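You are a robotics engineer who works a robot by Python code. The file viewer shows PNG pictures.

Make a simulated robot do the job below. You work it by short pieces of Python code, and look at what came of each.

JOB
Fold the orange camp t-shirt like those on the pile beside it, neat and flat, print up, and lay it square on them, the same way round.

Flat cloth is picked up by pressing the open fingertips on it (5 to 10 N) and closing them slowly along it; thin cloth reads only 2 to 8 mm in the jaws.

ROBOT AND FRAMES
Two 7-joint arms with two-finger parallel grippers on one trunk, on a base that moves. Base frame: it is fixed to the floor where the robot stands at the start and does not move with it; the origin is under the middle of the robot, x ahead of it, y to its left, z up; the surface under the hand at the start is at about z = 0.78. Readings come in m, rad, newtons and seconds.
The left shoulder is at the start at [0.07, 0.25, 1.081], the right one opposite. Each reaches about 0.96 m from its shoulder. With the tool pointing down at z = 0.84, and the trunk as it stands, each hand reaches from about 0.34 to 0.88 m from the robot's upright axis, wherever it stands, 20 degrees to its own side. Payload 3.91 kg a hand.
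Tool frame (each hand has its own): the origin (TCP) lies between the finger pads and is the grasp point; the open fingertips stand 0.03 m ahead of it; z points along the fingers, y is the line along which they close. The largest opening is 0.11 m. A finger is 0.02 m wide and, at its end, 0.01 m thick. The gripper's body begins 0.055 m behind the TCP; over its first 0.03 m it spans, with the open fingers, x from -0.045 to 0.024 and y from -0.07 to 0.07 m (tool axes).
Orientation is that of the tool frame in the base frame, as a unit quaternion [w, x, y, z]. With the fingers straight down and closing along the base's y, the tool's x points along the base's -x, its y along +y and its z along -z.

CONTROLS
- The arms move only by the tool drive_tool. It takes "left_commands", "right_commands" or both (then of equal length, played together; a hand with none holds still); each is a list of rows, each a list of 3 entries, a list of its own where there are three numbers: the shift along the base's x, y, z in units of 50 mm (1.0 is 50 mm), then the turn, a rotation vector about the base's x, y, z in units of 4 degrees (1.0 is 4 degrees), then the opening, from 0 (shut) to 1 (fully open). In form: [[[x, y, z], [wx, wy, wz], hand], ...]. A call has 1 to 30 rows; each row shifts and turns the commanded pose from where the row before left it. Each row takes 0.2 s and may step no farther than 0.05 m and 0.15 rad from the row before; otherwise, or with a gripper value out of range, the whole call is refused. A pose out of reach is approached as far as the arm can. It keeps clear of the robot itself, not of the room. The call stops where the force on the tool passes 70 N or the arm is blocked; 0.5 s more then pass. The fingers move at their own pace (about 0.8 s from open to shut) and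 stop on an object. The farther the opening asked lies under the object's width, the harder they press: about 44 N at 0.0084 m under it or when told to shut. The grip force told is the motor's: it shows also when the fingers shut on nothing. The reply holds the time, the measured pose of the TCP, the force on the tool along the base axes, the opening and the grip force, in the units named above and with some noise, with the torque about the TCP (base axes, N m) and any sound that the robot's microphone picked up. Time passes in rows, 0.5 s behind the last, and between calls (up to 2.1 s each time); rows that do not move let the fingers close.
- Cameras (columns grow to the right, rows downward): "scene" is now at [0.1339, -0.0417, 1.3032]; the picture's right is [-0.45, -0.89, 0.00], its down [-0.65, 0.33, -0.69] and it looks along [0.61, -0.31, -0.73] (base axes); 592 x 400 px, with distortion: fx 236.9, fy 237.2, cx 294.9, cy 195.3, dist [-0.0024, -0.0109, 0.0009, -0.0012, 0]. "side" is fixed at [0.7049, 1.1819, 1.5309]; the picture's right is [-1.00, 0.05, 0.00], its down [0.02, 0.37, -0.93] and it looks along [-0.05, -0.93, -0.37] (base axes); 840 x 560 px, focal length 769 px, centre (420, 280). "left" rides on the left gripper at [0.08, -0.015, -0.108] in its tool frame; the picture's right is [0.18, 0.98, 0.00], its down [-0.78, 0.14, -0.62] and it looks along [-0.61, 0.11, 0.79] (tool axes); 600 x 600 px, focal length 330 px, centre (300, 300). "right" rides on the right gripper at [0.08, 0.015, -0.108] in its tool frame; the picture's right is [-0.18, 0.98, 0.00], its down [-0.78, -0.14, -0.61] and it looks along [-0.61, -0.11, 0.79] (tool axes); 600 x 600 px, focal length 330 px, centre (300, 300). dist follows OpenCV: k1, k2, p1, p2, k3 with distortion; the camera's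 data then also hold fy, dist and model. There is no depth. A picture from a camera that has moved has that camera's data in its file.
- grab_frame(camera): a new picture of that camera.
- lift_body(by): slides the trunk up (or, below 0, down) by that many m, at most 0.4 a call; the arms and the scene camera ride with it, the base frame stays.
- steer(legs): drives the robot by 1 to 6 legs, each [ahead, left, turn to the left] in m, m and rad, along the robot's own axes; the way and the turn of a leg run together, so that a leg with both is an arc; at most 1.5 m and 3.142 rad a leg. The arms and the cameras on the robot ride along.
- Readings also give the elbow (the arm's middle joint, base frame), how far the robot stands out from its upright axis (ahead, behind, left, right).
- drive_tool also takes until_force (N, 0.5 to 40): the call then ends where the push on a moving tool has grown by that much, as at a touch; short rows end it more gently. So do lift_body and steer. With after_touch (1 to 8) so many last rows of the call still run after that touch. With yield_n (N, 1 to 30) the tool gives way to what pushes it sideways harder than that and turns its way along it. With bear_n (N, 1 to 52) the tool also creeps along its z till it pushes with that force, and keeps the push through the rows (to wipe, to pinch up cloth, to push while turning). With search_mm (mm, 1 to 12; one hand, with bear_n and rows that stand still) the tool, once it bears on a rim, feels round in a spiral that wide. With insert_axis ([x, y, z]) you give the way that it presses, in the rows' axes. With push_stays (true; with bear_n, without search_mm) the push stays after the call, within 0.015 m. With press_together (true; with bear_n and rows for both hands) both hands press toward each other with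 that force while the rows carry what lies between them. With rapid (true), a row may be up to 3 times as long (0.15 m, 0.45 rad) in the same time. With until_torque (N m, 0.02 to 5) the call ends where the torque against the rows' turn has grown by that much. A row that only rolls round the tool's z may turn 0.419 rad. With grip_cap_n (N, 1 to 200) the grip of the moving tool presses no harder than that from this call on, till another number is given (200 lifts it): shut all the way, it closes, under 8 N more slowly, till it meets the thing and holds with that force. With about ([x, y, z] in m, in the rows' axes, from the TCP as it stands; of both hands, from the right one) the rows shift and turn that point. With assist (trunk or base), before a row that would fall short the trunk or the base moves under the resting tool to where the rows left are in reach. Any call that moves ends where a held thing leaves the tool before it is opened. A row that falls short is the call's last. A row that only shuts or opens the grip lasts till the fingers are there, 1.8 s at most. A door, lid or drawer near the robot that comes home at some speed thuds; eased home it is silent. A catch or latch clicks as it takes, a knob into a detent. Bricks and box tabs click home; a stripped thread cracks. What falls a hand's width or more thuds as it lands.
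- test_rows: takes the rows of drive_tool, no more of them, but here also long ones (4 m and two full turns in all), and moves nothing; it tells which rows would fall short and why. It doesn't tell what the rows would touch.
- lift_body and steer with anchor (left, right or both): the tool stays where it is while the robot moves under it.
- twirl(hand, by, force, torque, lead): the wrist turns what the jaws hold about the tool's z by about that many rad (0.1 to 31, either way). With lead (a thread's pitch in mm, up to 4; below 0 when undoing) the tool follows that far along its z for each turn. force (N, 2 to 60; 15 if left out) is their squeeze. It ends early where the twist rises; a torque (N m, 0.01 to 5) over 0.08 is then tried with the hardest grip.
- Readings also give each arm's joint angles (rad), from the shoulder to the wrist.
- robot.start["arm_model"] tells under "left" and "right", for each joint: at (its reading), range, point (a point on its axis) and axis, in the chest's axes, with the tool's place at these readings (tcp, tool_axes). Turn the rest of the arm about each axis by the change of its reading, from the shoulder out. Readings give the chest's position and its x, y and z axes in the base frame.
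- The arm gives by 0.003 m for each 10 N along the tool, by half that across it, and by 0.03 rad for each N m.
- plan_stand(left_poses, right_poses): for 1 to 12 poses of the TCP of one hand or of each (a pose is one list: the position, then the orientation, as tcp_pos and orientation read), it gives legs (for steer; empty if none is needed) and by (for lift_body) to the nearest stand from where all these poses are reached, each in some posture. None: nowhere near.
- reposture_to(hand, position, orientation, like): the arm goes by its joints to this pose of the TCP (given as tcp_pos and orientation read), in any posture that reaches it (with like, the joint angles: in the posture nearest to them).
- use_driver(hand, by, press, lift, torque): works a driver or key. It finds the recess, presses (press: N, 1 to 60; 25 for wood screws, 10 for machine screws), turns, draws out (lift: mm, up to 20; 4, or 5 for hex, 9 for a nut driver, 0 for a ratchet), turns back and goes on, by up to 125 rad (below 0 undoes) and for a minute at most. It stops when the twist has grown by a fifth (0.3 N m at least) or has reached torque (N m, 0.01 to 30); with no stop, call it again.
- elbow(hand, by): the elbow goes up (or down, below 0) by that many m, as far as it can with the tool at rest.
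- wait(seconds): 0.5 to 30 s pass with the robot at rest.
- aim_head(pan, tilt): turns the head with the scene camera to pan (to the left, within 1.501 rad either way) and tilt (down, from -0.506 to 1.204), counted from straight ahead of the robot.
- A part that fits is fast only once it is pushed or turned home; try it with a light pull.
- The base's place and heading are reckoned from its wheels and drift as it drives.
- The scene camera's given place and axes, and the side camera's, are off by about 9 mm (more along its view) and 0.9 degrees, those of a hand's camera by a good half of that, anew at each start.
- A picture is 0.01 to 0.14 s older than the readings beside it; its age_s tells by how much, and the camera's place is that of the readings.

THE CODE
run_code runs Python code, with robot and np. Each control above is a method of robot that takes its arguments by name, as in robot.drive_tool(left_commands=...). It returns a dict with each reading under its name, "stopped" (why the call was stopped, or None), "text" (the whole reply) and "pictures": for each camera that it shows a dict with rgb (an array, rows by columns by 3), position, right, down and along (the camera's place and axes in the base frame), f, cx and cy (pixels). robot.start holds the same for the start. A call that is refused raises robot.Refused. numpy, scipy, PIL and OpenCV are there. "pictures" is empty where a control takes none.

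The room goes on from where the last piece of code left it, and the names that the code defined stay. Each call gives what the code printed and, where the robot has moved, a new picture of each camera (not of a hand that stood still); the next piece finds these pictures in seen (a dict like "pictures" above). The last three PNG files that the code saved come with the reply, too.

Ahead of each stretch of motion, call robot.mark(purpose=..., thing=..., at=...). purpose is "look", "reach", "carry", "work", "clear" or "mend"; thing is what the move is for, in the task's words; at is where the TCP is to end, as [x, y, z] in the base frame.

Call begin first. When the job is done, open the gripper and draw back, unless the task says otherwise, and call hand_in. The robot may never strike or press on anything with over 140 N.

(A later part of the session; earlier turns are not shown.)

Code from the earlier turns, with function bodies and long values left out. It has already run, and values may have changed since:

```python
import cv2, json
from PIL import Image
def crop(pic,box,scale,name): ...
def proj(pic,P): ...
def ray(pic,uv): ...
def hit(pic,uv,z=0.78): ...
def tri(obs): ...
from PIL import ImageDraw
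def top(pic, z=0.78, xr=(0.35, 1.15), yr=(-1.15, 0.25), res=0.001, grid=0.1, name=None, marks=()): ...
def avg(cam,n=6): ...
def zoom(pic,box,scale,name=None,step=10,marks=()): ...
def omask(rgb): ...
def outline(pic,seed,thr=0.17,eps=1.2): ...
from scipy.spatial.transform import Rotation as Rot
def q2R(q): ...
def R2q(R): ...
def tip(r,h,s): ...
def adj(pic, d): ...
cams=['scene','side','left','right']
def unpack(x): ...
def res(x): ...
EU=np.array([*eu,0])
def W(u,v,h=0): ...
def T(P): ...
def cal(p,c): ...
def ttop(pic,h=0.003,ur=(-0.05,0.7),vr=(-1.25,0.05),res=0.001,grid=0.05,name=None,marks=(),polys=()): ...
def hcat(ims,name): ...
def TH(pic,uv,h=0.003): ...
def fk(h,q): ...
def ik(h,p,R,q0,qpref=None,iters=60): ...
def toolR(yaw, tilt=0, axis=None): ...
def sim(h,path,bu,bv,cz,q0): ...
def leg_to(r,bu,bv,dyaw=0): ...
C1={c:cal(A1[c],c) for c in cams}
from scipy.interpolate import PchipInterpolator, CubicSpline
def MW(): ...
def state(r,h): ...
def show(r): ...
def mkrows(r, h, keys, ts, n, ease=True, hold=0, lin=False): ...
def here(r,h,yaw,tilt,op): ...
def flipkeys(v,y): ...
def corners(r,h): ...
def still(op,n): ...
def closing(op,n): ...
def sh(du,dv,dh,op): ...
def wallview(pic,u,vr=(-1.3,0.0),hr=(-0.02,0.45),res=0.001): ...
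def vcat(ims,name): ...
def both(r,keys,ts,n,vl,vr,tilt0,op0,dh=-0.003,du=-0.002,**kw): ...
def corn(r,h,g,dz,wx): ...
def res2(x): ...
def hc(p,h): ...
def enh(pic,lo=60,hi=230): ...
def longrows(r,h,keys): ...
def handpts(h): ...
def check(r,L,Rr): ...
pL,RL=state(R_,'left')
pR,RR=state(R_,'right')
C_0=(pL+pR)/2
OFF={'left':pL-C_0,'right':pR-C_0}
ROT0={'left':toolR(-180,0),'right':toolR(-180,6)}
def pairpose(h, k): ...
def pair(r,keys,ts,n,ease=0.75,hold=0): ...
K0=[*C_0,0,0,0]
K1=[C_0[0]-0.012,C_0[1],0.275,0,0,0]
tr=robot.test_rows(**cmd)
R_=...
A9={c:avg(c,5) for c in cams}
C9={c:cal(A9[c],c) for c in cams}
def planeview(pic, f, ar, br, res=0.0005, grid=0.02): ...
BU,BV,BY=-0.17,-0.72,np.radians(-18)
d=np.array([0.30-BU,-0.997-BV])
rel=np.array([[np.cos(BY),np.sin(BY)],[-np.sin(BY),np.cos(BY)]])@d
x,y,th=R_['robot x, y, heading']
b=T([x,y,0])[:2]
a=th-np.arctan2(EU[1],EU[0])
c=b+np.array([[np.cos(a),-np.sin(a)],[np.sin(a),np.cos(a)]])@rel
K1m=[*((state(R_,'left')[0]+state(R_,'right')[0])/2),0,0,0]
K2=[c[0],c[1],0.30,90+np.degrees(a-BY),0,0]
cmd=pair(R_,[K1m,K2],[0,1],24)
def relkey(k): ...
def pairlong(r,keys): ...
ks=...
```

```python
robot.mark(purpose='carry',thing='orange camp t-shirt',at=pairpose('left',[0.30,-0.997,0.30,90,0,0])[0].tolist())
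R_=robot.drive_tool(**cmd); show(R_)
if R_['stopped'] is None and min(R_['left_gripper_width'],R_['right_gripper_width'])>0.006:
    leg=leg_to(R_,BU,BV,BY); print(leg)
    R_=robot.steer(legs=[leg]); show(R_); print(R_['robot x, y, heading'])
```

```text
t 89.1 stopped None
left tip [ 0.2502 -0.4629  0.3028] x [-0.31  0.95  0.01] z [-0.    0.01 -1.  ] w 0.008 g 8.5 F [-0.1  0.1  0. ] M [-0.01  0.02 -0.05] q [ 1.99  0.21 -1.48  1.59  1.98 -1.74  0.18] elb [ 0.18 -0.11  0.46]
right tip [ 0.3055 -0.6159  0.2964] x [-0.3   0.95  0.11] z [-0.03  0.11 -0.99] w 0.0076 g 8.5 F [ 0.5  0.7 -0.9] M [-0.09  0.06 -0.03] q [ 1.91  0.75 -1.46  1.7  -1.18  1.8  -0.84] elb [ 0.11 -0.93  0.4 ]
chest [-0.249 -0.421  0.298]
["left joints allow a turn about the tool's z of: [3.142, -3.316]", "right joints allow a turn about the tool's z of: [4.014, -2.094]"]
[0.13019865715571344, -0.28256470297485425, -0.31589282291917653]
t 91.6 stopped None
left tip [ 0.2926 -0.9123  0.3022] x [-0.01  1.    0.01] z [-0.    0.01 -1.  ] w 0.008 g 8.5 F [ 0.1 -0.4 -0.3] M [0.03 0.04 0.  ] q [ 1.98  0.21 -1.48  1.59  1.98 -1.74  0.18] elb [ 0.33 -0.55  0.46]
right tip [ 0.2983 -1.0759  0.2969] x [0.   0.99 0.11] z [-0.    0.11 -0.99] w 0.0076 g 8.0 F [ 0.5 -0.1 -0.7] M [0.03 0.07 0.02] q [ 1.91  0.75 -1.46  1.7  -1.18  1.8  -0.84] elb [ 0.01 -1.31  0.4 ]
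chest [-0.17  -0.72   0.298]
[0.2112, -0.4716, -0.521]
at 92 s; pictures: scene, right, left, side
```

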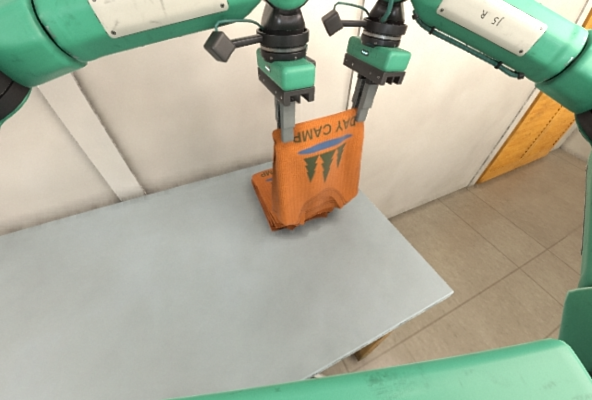

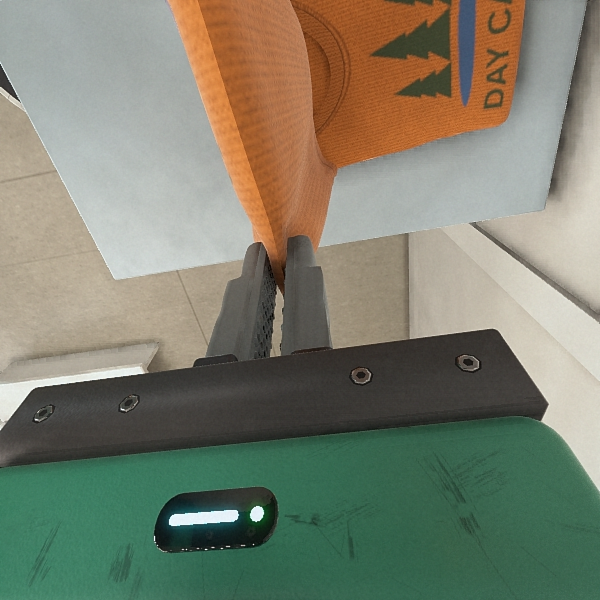

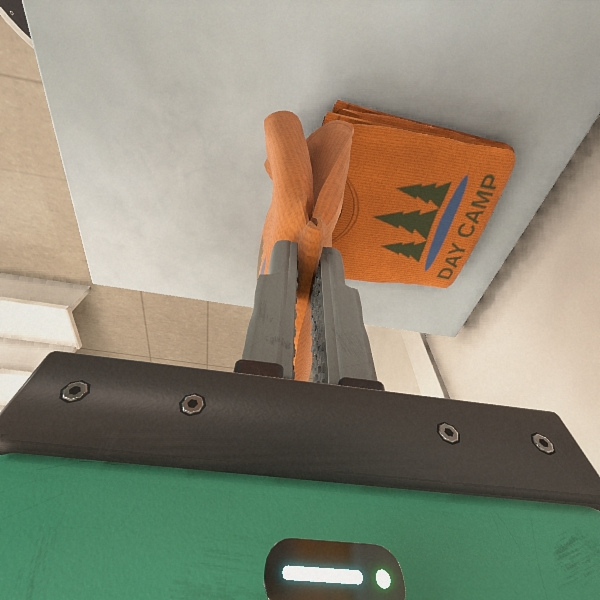

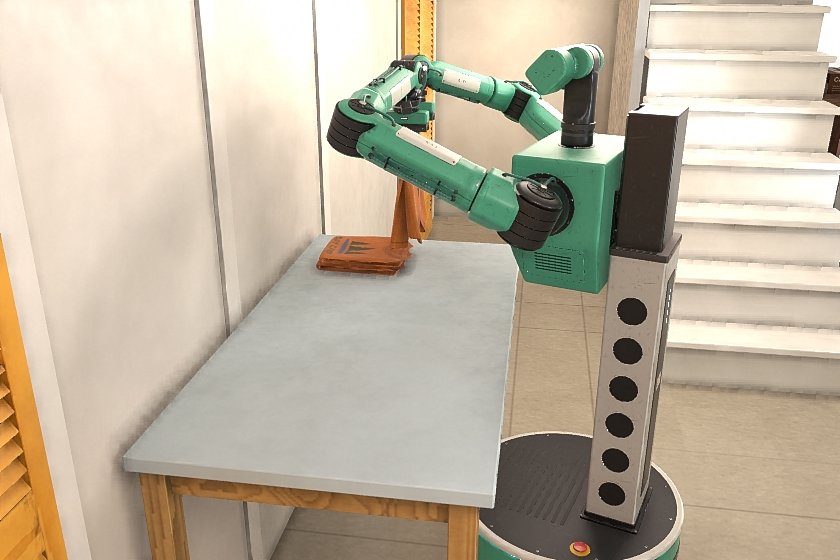

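```python
A10={c:avg(c,5) for c in cams}; C10={c:cal(A10[c],c) for c in cams}
L10=hc(A10['left'],'left');R10=hc(A10['right'],'right')
hcat([ttop(p,h=0.003,ur=(-0.03,0.67),vr=(-1.25,-0.82),res=0.0009,grid=0.05) for p in (C10['scene'],L10,R10)],'a.png')
hcat([ttop(p,h=0.035,ur=(0.26,0.6),vr=(-1.15,-0.85),res=0.00045,grid=0.02) for p in (L10,R10)],'b.png')
hcat([planeview(C10['side'],lambda a,b:W(a,-0.89,b),(0.6,0.2),(-0.01,0.3)),planeview(C10['scene'],lambda a,b:W(0.275,a,b),(-0.84,-1.14),(-0.01,0.34))],'c.png')
```

```text
at 93 s; pictures: a.png, b.png, c.png
```

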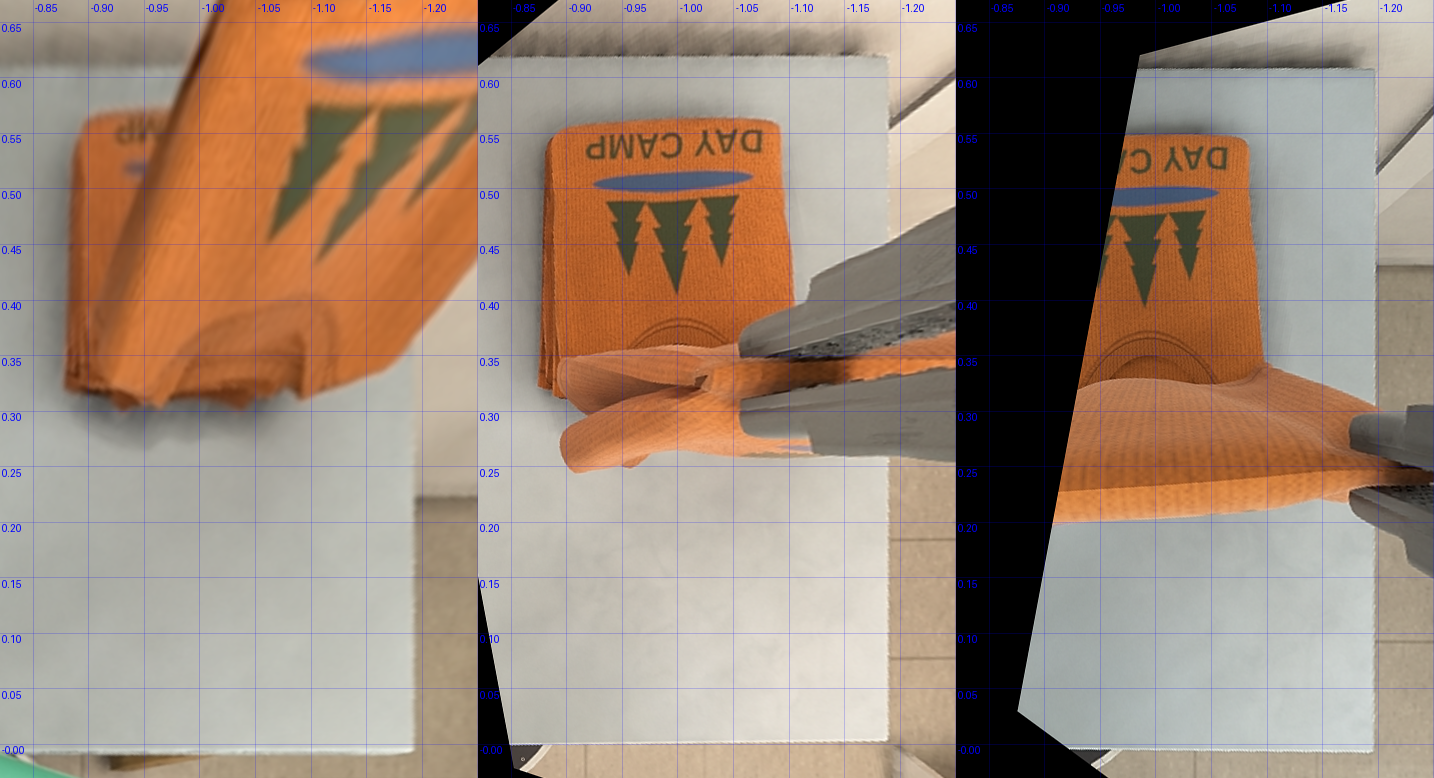

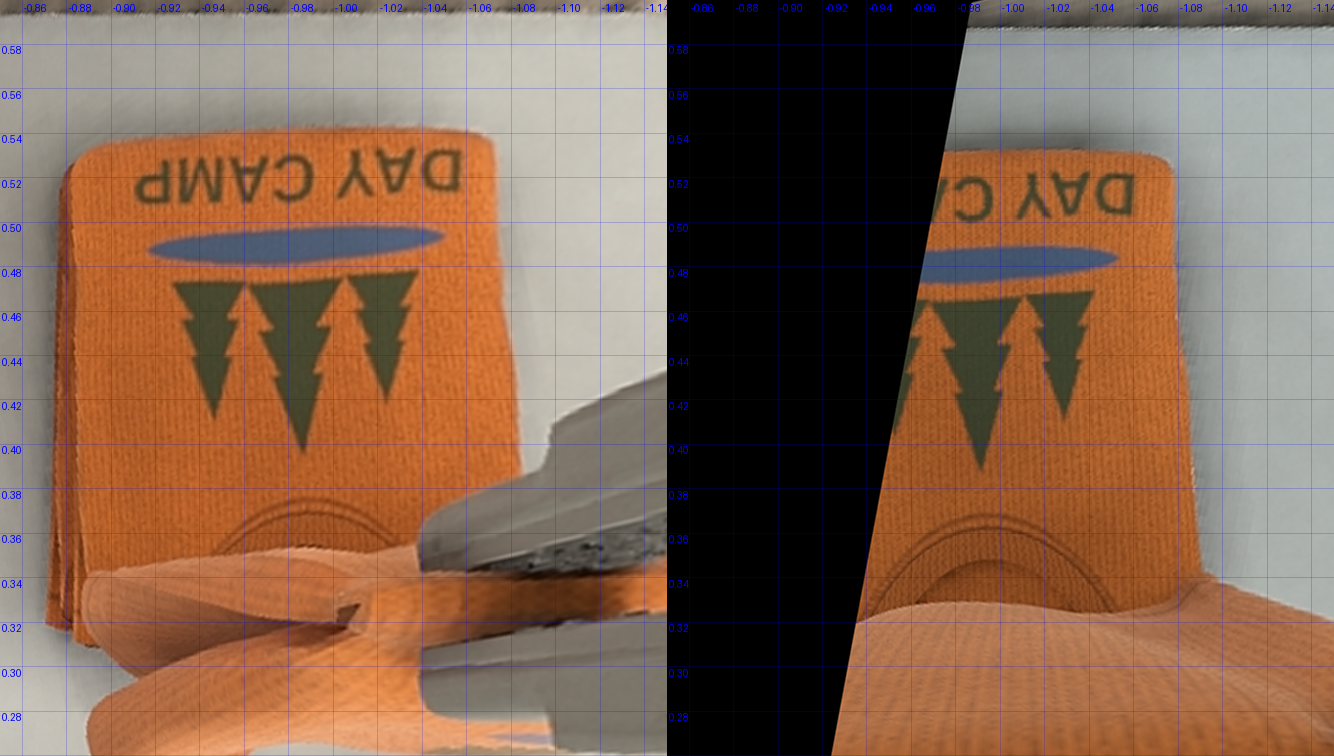

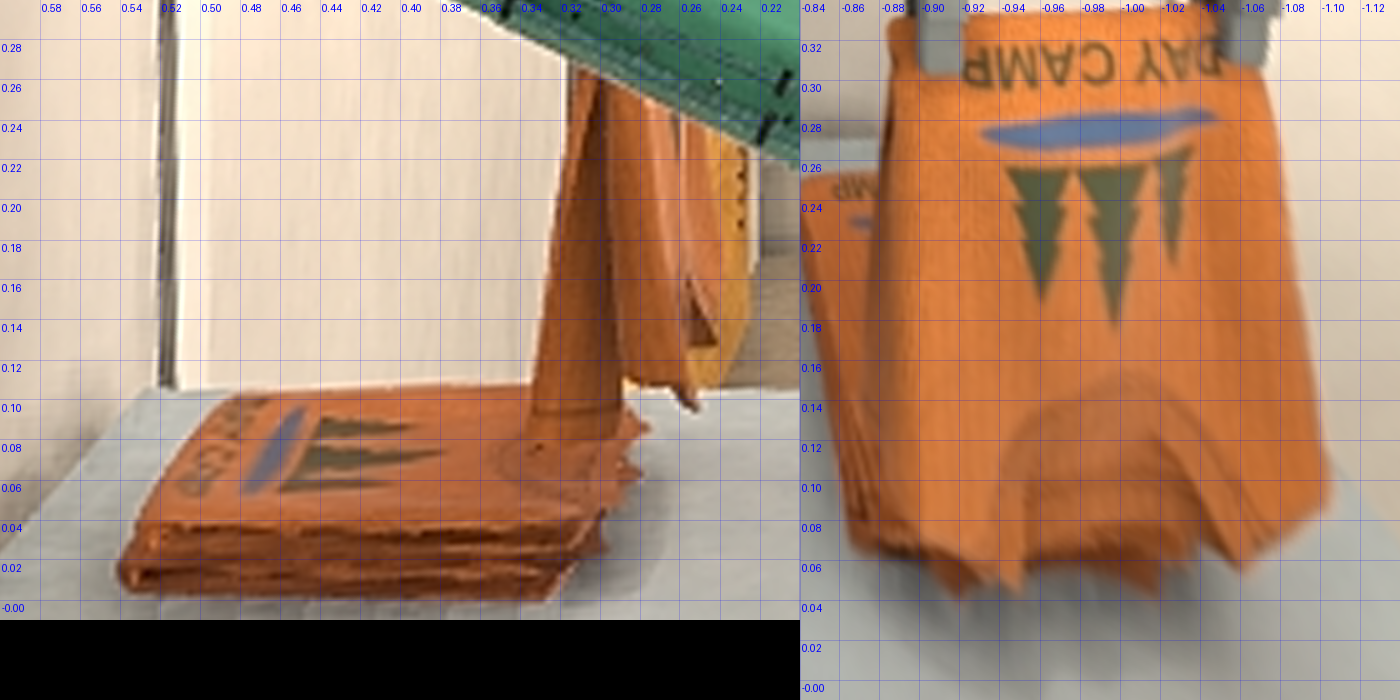

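```python
def mid(r): return (state(r,'left')[0]+state(r,'right')[0])/2
Ka=[*mid(R_),90,0,0]
keys=[Ka,[0.268,-0.990,0.262,88.8,0,0],[0.30,-0.989,0.247,88.5,-3,0],[0.40,-0.986,0.208,88.5,-12,0]]
cmd=pair(R_,keys,[0,0.33,0.5,1],18,ease=0.6)
check(R_,cmd['left_commands'],cmd['right_commands'])
tr=robot.test_rows(**cmd); print(tr['text'])
print(robot.test_rows(**pairlong(R_,keys[1:]+[[0.47,-0.984,0.15,88.5,-13,0],[0.52,-0.982,0.055,88.5,-12,0],[0.53,-0.982,0.06,88.5,-8,0.03]]))['text'])
if 'every row' in tr['text']:
    robot.mark(purpose='carry',thing='orange camp t-shirt',at=pairpose('left',[0.516,-0.982,0.055,88.5,-12,0])[0].tolist())
    R_=robot.drive_tool(**cmd); show(R_)
    A11={c:avg(c,4) for c in ['side']}
    planeview(cal(A11['side'],'side'),lambda a,b:W(a,-0.89,b),(0.6,0.2),(-0.01,0.3),res=0.0004).save('a.png')
```

```text
min hand gap 0.023, max u 0.509
every row is in reach
every row is in reach
t 97.6 stopped None
left tip [ 0.3998 -0.904   0.2104] x [ 0.03  1.   -0.01] z [-0.2  -0.   -0.98] w 0.008 g 8.4 F [-0.1 -0.1 -0.1] M [ 0.02  0.   -0.01] q [ 1.78  0.24 -1.54  1.32  1.95 -1.72 -0.17] elb [ 0.36 -0.54  0.38]
right tip [ 0.4004 -1.0676  0.2052] x [0.04 0.99 0.1 ] z [-0.2   0.1  -0.97] w 0.0076 g 7.8 F [ 0.3  0.5 -0.8] M [-0.06  0.04  0.02] q [ 1.76  0.48 -1.56  1.27 -1.25  1.83 -1.01] elb [ 0.11 -1.24  0.37]
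chest [-0.169 -0.719  0.298]
["left joints allow a turn about the tool's z of: [2.793, -3.665]", "right joints allow a turn about the tool's z of: [4.363, -1.92]"]
at 98 s; pictures: scene, right, left, side, a.png
```

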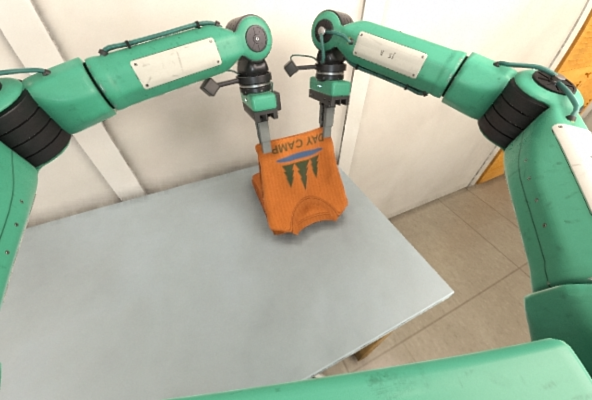

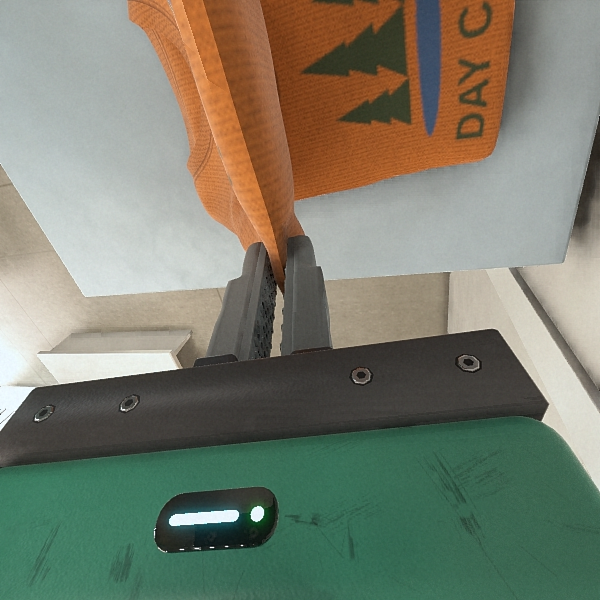

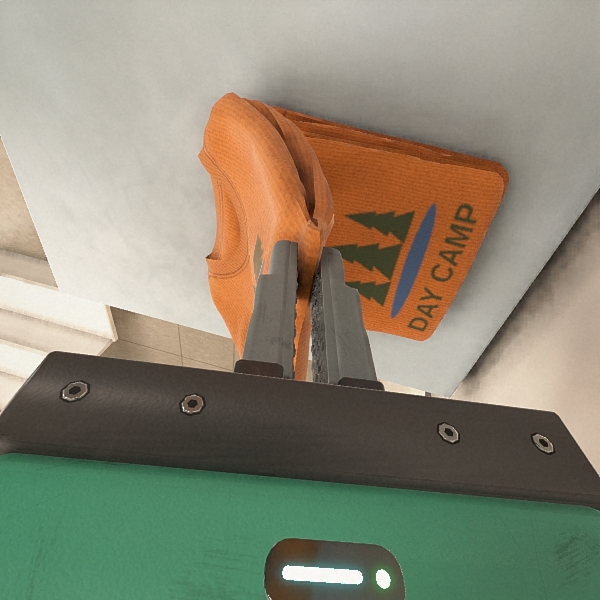

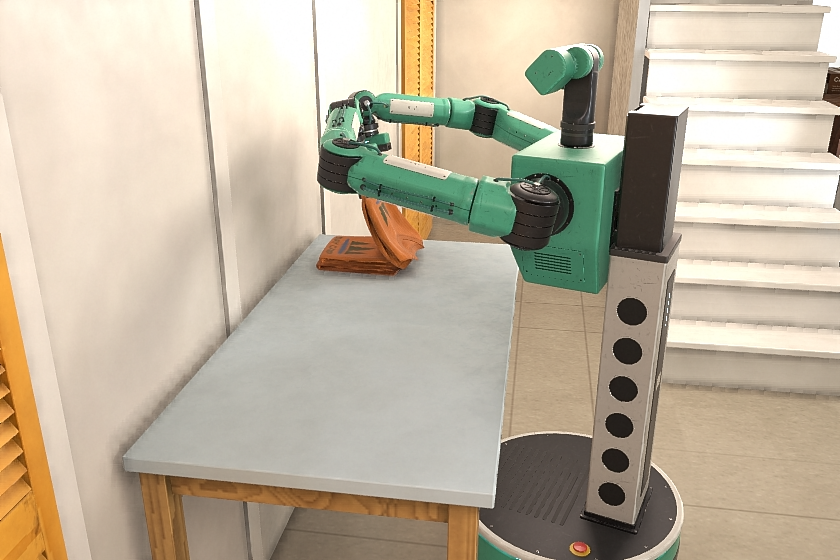

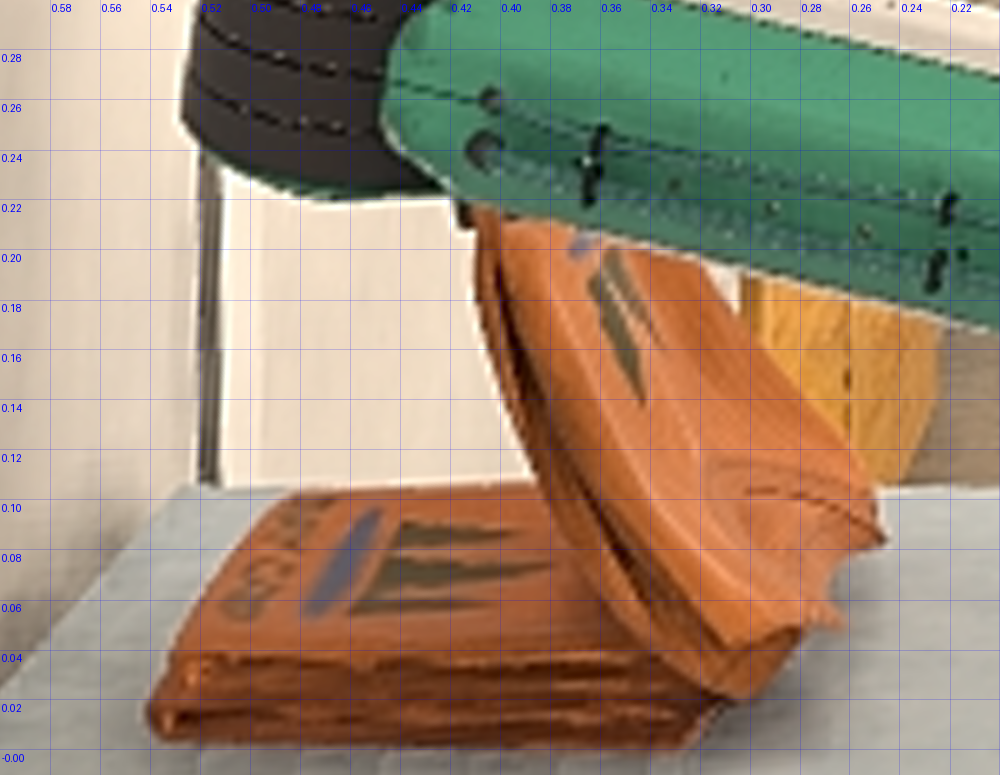

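```python
show(R_)
A11={c:avg(c,4) for c in cams}
L11=hc(A11['left'],'left');R11=hc(A11['right'],'right')
hcat([ttop(p,h=hh_,ur=(0.24,0.6),vr=(-1.15,-0.85),res=0.00045,grid=0.02) for p,hh_ in ((L11,0.038),(R11,0.035))],'a.png')
zoom(A11['scene'],(230,110,370,250),7,'b.png',20)
```

```text
t 97.6 stopped None
left tip [ 0.3998 -0.904   0.2104] x [ 0.03  1.   -0.01] z [-0.2  -0.   -0.98] w 0.008 g 8.4 F [-0.1 -0.1 -0.1] M [ 0.02  0.   -0.01] q [ 1.78  0.24 -1.54  1.32  1.95 -1.72 -0.17] elb [ 0.36 -0.54  0.38]
right tip [ 0.4004 -1.0676  0.2052] x [0.04 0.99 0.1 ] z [-0.2   0.1  -0.97] w 0.0076 g 7.8 F [ 0.3  0.5 -0.8] M [-0.06  0.04  0.02] q [ 1.76  0.48 -1.56  1.27 -1.25  1.83 -1.01] elb [ 0.11 -1.24  0.37]
chest [-0.169 -0.719  0.298]
["left joints allow a turn about the tool's z of: [2.793, -3.665]", "right joints allow a turn about the tool's z of: [4.363, -1.92]"]
at 98 s; pictures: a.png, b.png
```

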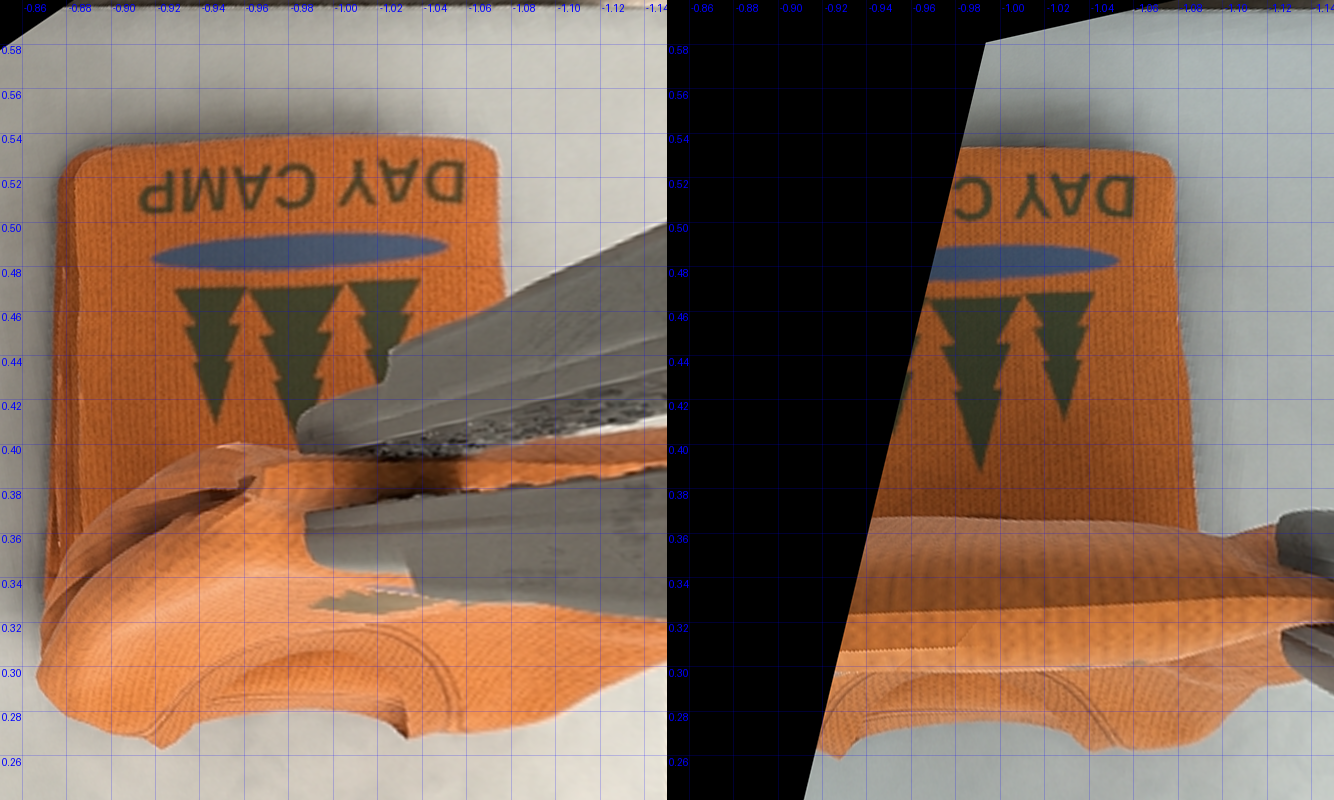

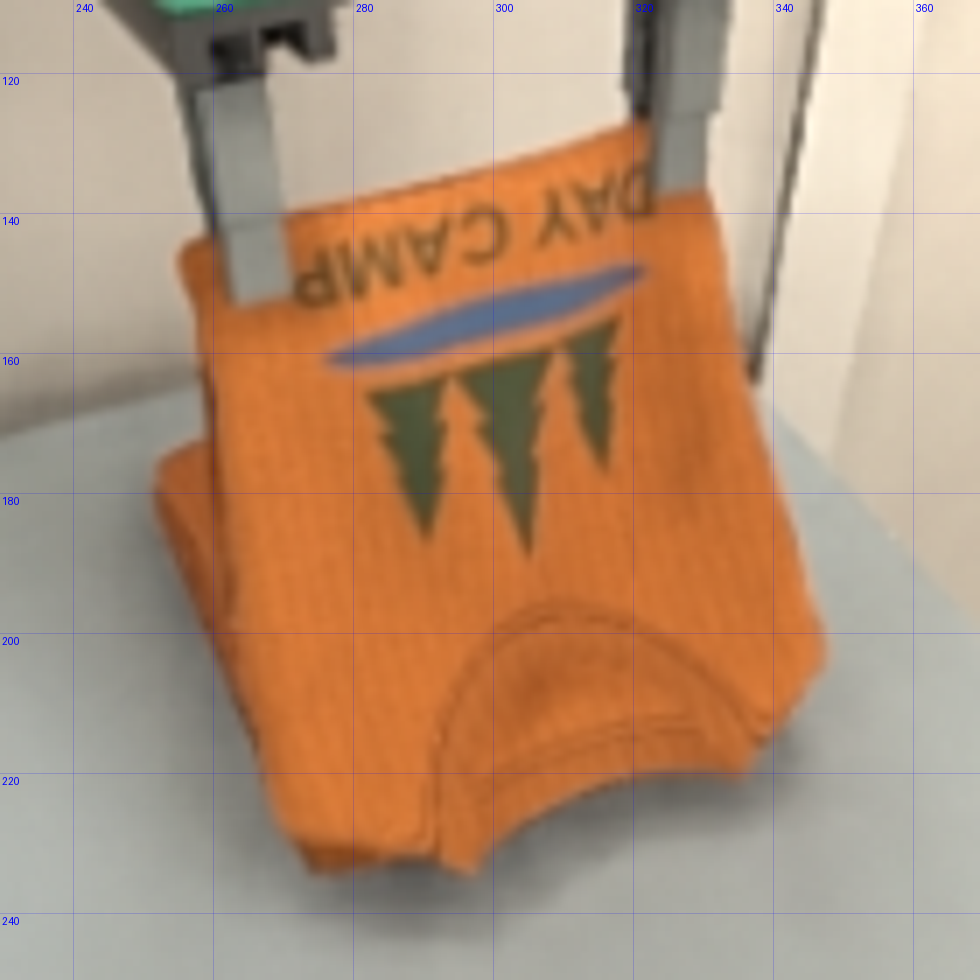

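```python
keys=[[*mid(R_),88.5,-12,0],[0.465,-0.985,0.152,88.7,-13,0],[0.501,-0.984,0.1,89,-13,0],[0.516,-0.983,0.062,89,-12,0]]
cmd=pair(R_,keys,[0,0.45,0.78,1],15,ease=0.7)
check(R_,cmd['left_commands'],cmd['right_commands'])
tr=robot.test_rows(**cmd); print(tr['text'])
if 'every row' in tr['text']:
    robot.mark(purpose='carry',thing='orange camp t-shirt',at=pairpose('left',keys[-1])[0].tolist())
    R_=robot.drive_tool(**cmd); show(R_)
    A12={c:avg(c,4) for c in cams}
    planeview(cal(A12['side'],'side'),lambda a,b:W(a,-0.89,b),(0.66,0.24),(-0.01,0.22),res=0.0004).save('a.png')
    hcat([ttop(p,h=hh_,ur=(0.24,0.6),vr=(-1.15,-0.85),res=0.0006,grid=0.02) for p,hh_ in ((cal(A12['scene'],'scene'),0.05),(hc(A12['left'],'left'),0.045))],'b.png')
```

```text
min hand gap 0.023, max u 0.625
every row is in reach
t 102.2 stopped None
left tip [ 0.5156 -0.9004  0.0647] x [ 0.02  1.   -0.01] z [-0.22 -0.   -0.98] w 0.008 g 8.4 F [ 0.  -0.1  0.3] M [ 0.    0.08 -0.02] q [ 1.58  0.14 -1.63  0.89  1.8  -1.63 -0.53] elb [ 0.36 -0.59  0.3 ]
right tip [ 0.5163 -1.0638  0.0594] x [0.04 0.99 0.1 ] z [-0.21  0.1  -0.97] w 0.0077 g 8.8 F [0.7 0.9 0.8] M [-0.1   0.06  0.03] q [ 1.56  0.12 -1.64  0.59 -1.38  1.71 -1.37] elb [ 0.19 -1.12  0.29]
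chest [-0.168 -0.718  0.297]
["left joints allow a turn about the tool's z of: [2.443, -3.665]", "right joints allow a turn about the tool's z of: [4.363, -1.571]"]
at 102 s; pictures: scene, right, left, side, a.png, b.png
```

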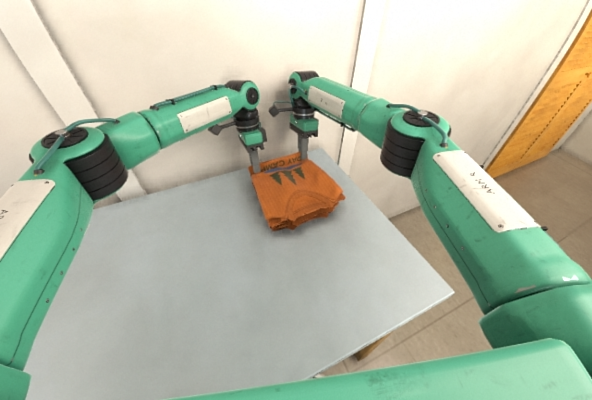

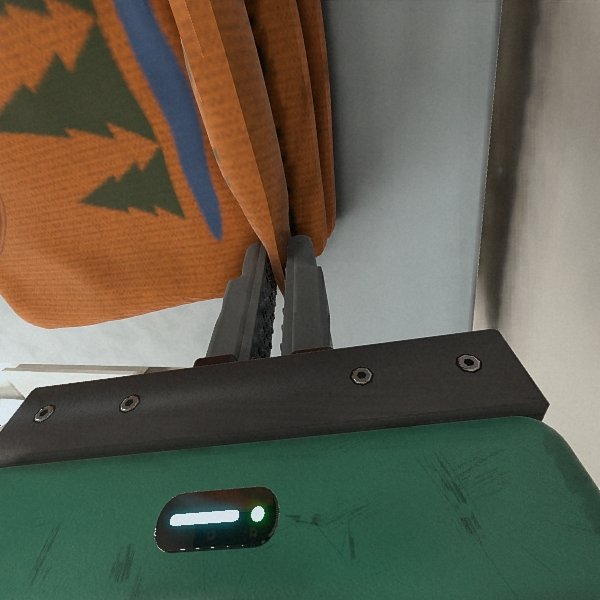

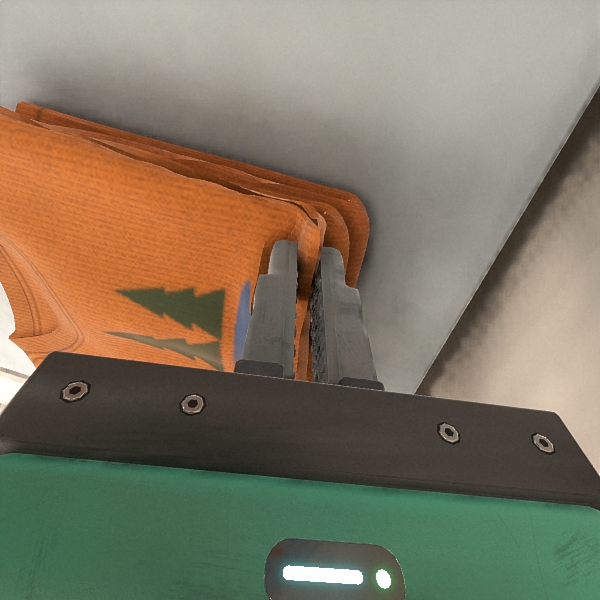

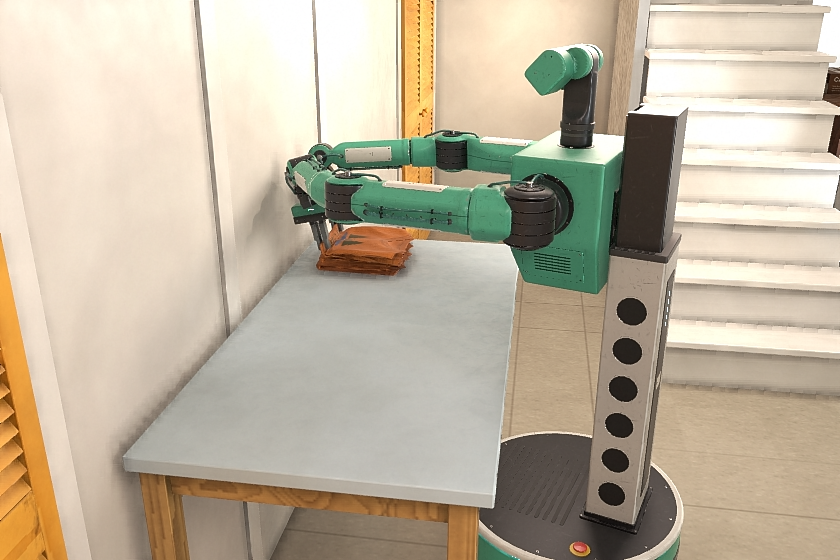

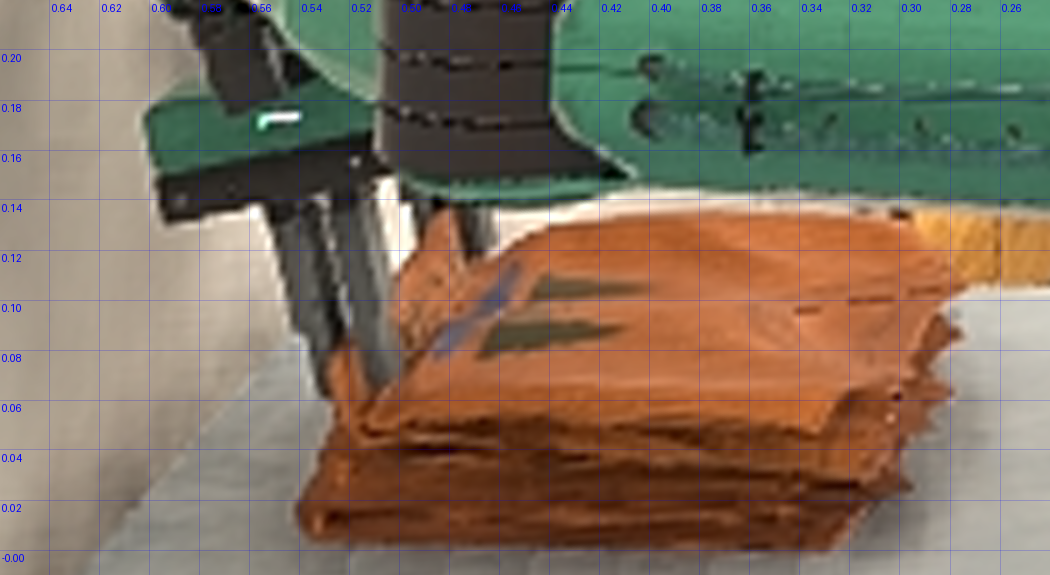

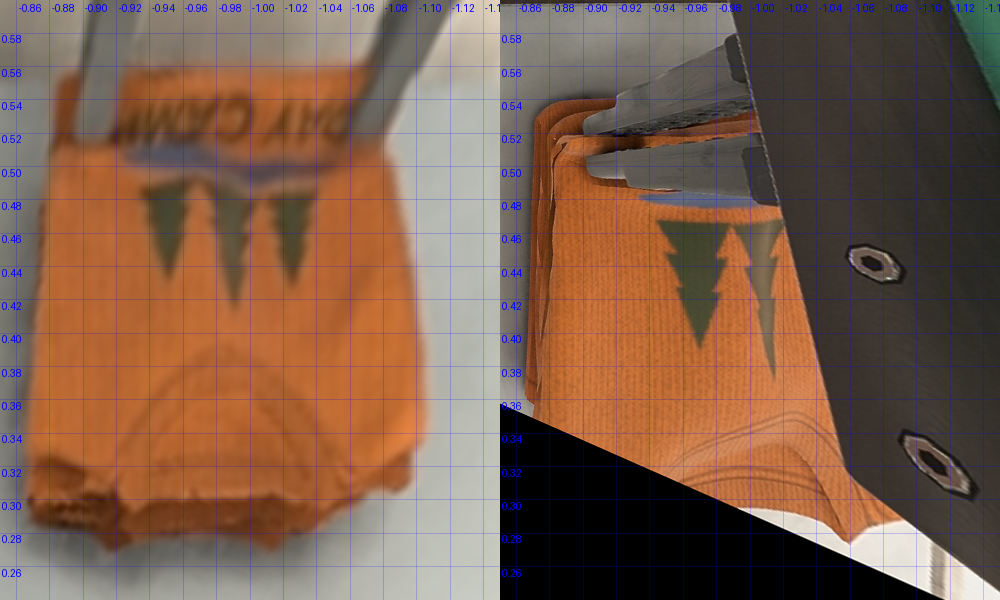

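```python
robot.mark(purpose='clear',thing='orange camp t-shirt',at=pairpose('left',[0.52,-0.983,0.13,89,0,0])[0].tolist())
cmd=pair(R_,[[*mid(R_),89,-12,0.008],[0.526,-0.983,0.065,89,-8,0.032]],[0,1],3,ease=0,hold=1)
check(R_,cmd['left_commands'],cmd['right_commands'])
R_=robot.drive_tool(**cmd)
cmd=pair(R_,[[*mid(R_),89,-8,0.032],[0.532,-0.983,0.10,89,-3,0.036],[0.525,-0.983,0.135,89,0,0.036]],[0,0.55,1],9)
check(R_,cmd['left_commands'],cmd['right_commands'])
R_=robot.drive_tool(**cmd); show(R_)
A13={c:avg(c,5) for c in cams}; C13={c:cal(A13[c],c) for c in cams}
planeview(C13['side'],lambda a,b:W(a,-0.89,b),(0.6,0.24),(-0.01,0.17),res=0.0003).save('a.png')
zoom(A13['scene'],(235,140,365,245),8,'b.png',20)
```

```text
min hand gap 0.023, max u 0.624
min hand gap 0.023, max u 0.620
t 105.9 stopped None
left tip [ 0.5237 -0.9016  0.1379] x [0.01 1.   0.  ] z [-0.01  0.   -1.  ] w 0.0352 g 0.1 F [-0.1 -0.   0.1] M [ 0.01  0.03 -0.03] q [ 1.71  0.19 -1.65  1.06  1.72 -1.59 -0.4 ] elb [ 0.36 -0.56  0.35]
right tip [ 0.5264 -1.065   0.1321] x [0.02 0.99 0.11] z [ 0.    0.11 -0.99] w 0.0347 g 0.0 F [ 0.7 -0.3 -0.4] M [0.04 0.1  0.  ] q [ 1.67  0.26 -1.62  0.87 -1.38  1.58 -1.25] elb [ 0.16 -1.18  0.34]
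chest [-0.168 -0.718  0.297]
["left joints allow a turn about the tool's z of: [2.443, -3.491]", "right joints allow a turn about the tool's z of: [4.363, -1.745]"]
at 106 s; pictures: scene, right, left, side, a.png, b.png
```

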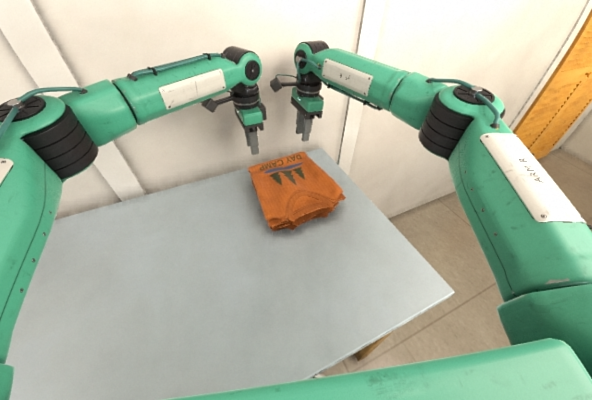

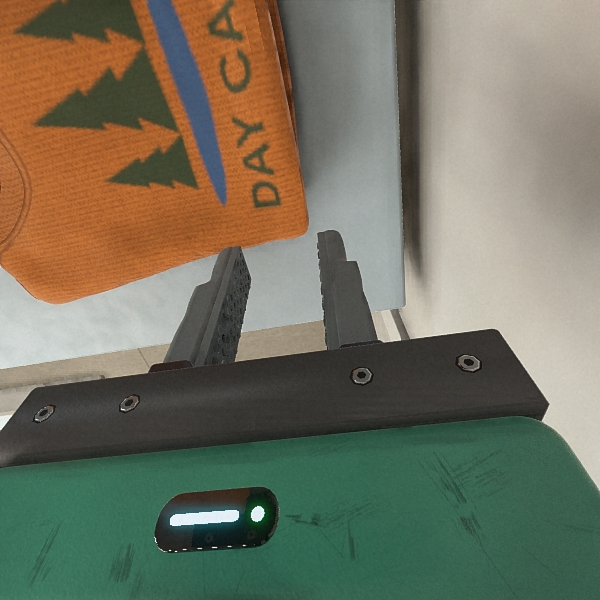

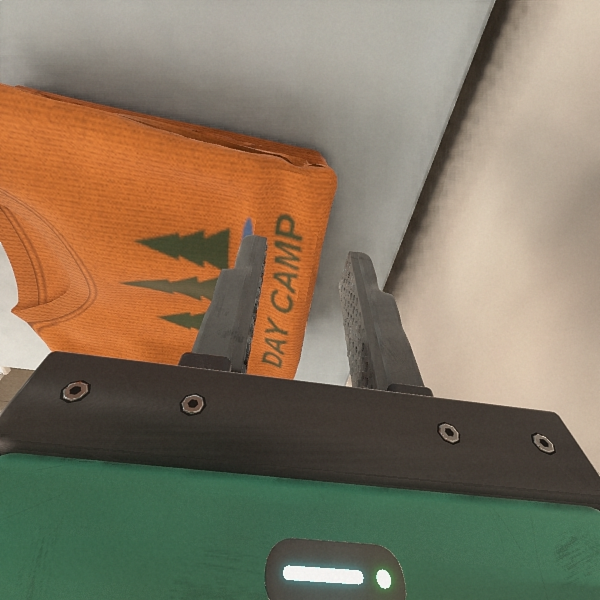

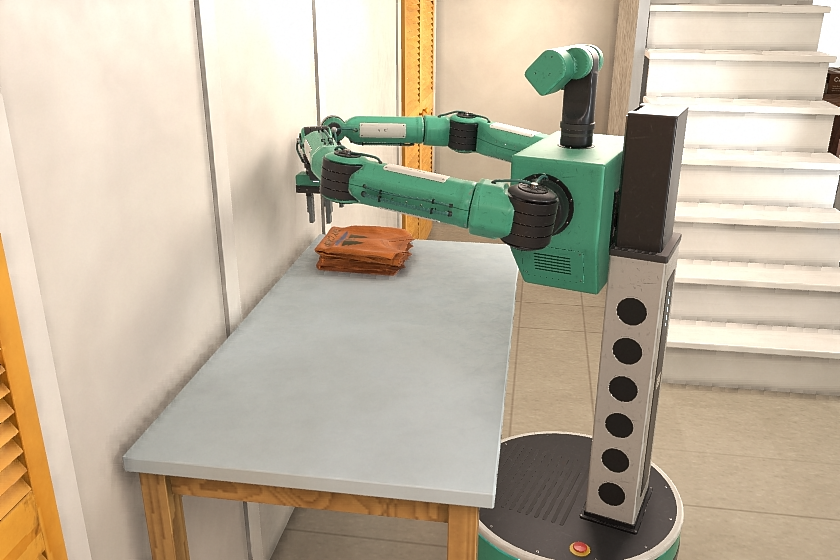

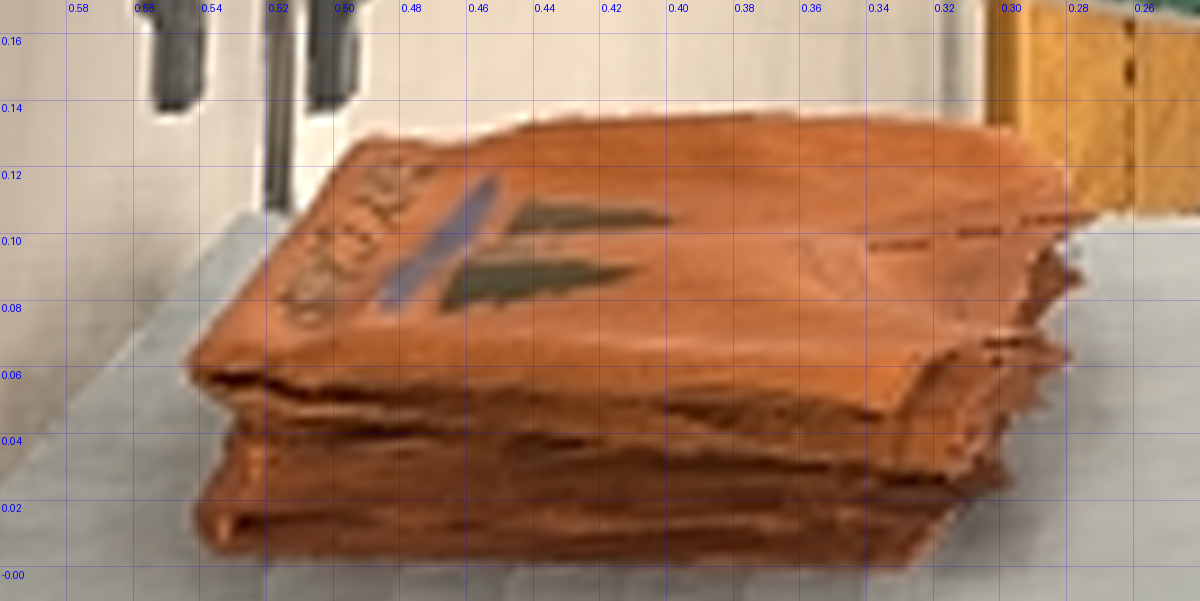

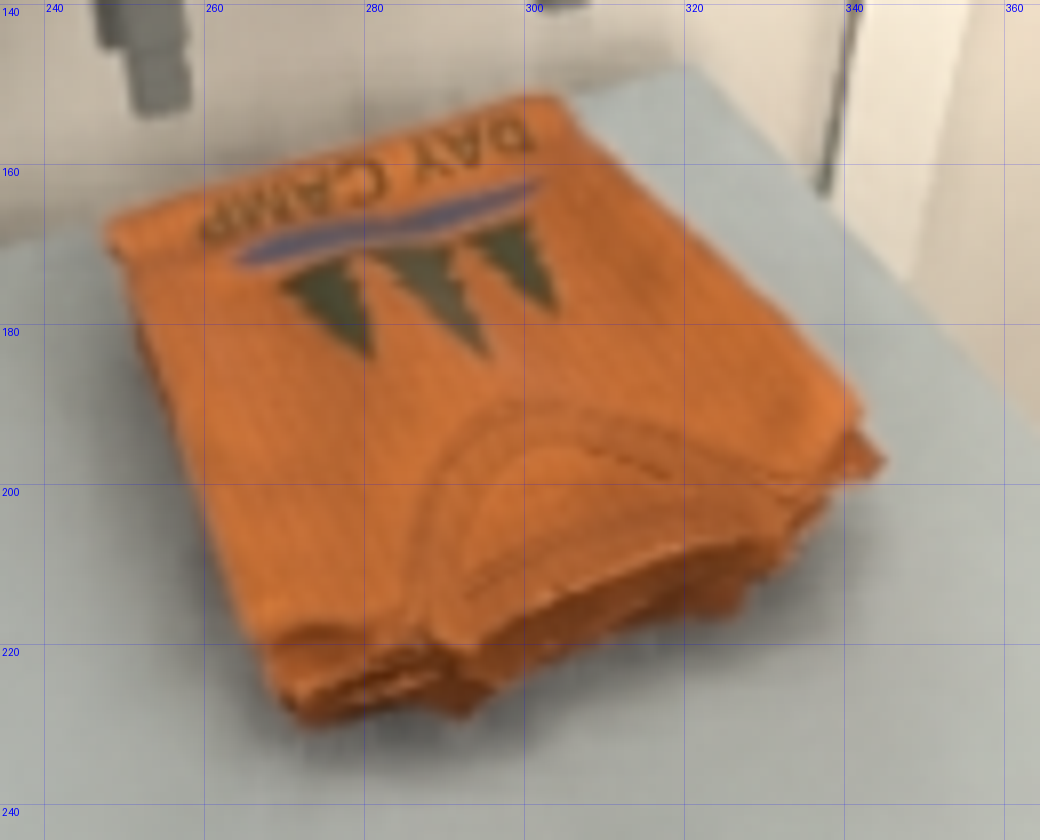

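```python
L13=hc(A13['left'],'left');R13=hc(A13['right'],'right')
F={'treeL':{'s':(281.3,184.7),'l':(135.5,242),'r':(72,-5)},
   'treeM':{'s':(296,185),'l':(121,283.5),'r':(32,125)},
   'treeR':{'s':(304.5,179.5),'l':(156,317.5),'r':(107,181)},
   'lakeL':{'s':(263.7,172.5),'l':(249,217)},
   'lakeR':{'s':(303,162),'r':(224.5,207.5)},
   'colR':{'s':(331.5,207),'l':(12,311)}}
PIC={'s':C13['scene'],'l':L13,'r':R13}
for n,o in F.items():
    o={k:v for k,v in o.items() if v[1]>=0}
    p,e=tri([(PIC[k],np.array(v)+.5) for k,v in o.items()]); print(n,np.round(T(p),3),np.round(e,4))
    if 'l' in o and 'r' in o:
        p,e=tri([(PIC[k],np.array(o[k])+.5) for k in 'lr']); print('   hands only',np.round(T(p),3),np.round(e,4))
hcat([zoom(enh(A13['left'],130,230),(0,70,350,390),2.1,step=50),zoom(enh(A13['right'],130,215),(0,0,330,320),2.1,step=50)],'a.png')
hcat([ttop(p,h=0.06,ur=(0.24,0.6),vr=(-1.15,-0.85),res=0.0006,grid=0.02) for p in (C13['scene'],L13,R13)],'b.png')
```

```text
treeL [ 0.414 -0.946  0.067] [0.0007 0.0007]
treeM [ 0.396 -0.985  0.067] [0.0015 0.0015 0.002 ]
   hands only [ 0.396 -0.986  0.067] [0.0016 0.0016]
treeR [ 0.416 -1.023  0.058] [0.0019 0.001  0.0012]
   hands only [ 0.416 -1.023  0.058] [0.0006 0.0006]
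lakeL [ 0.489 -0.918  0.064] [0.0006 0.0006]
lakeR [ 0.487 -1.052  0.064] [0.0017 0.0017]
colR [ 0.292 -1.042  0.052] [0.0008 0.0008]
at 106 s; pictures: a.png, b.png
```

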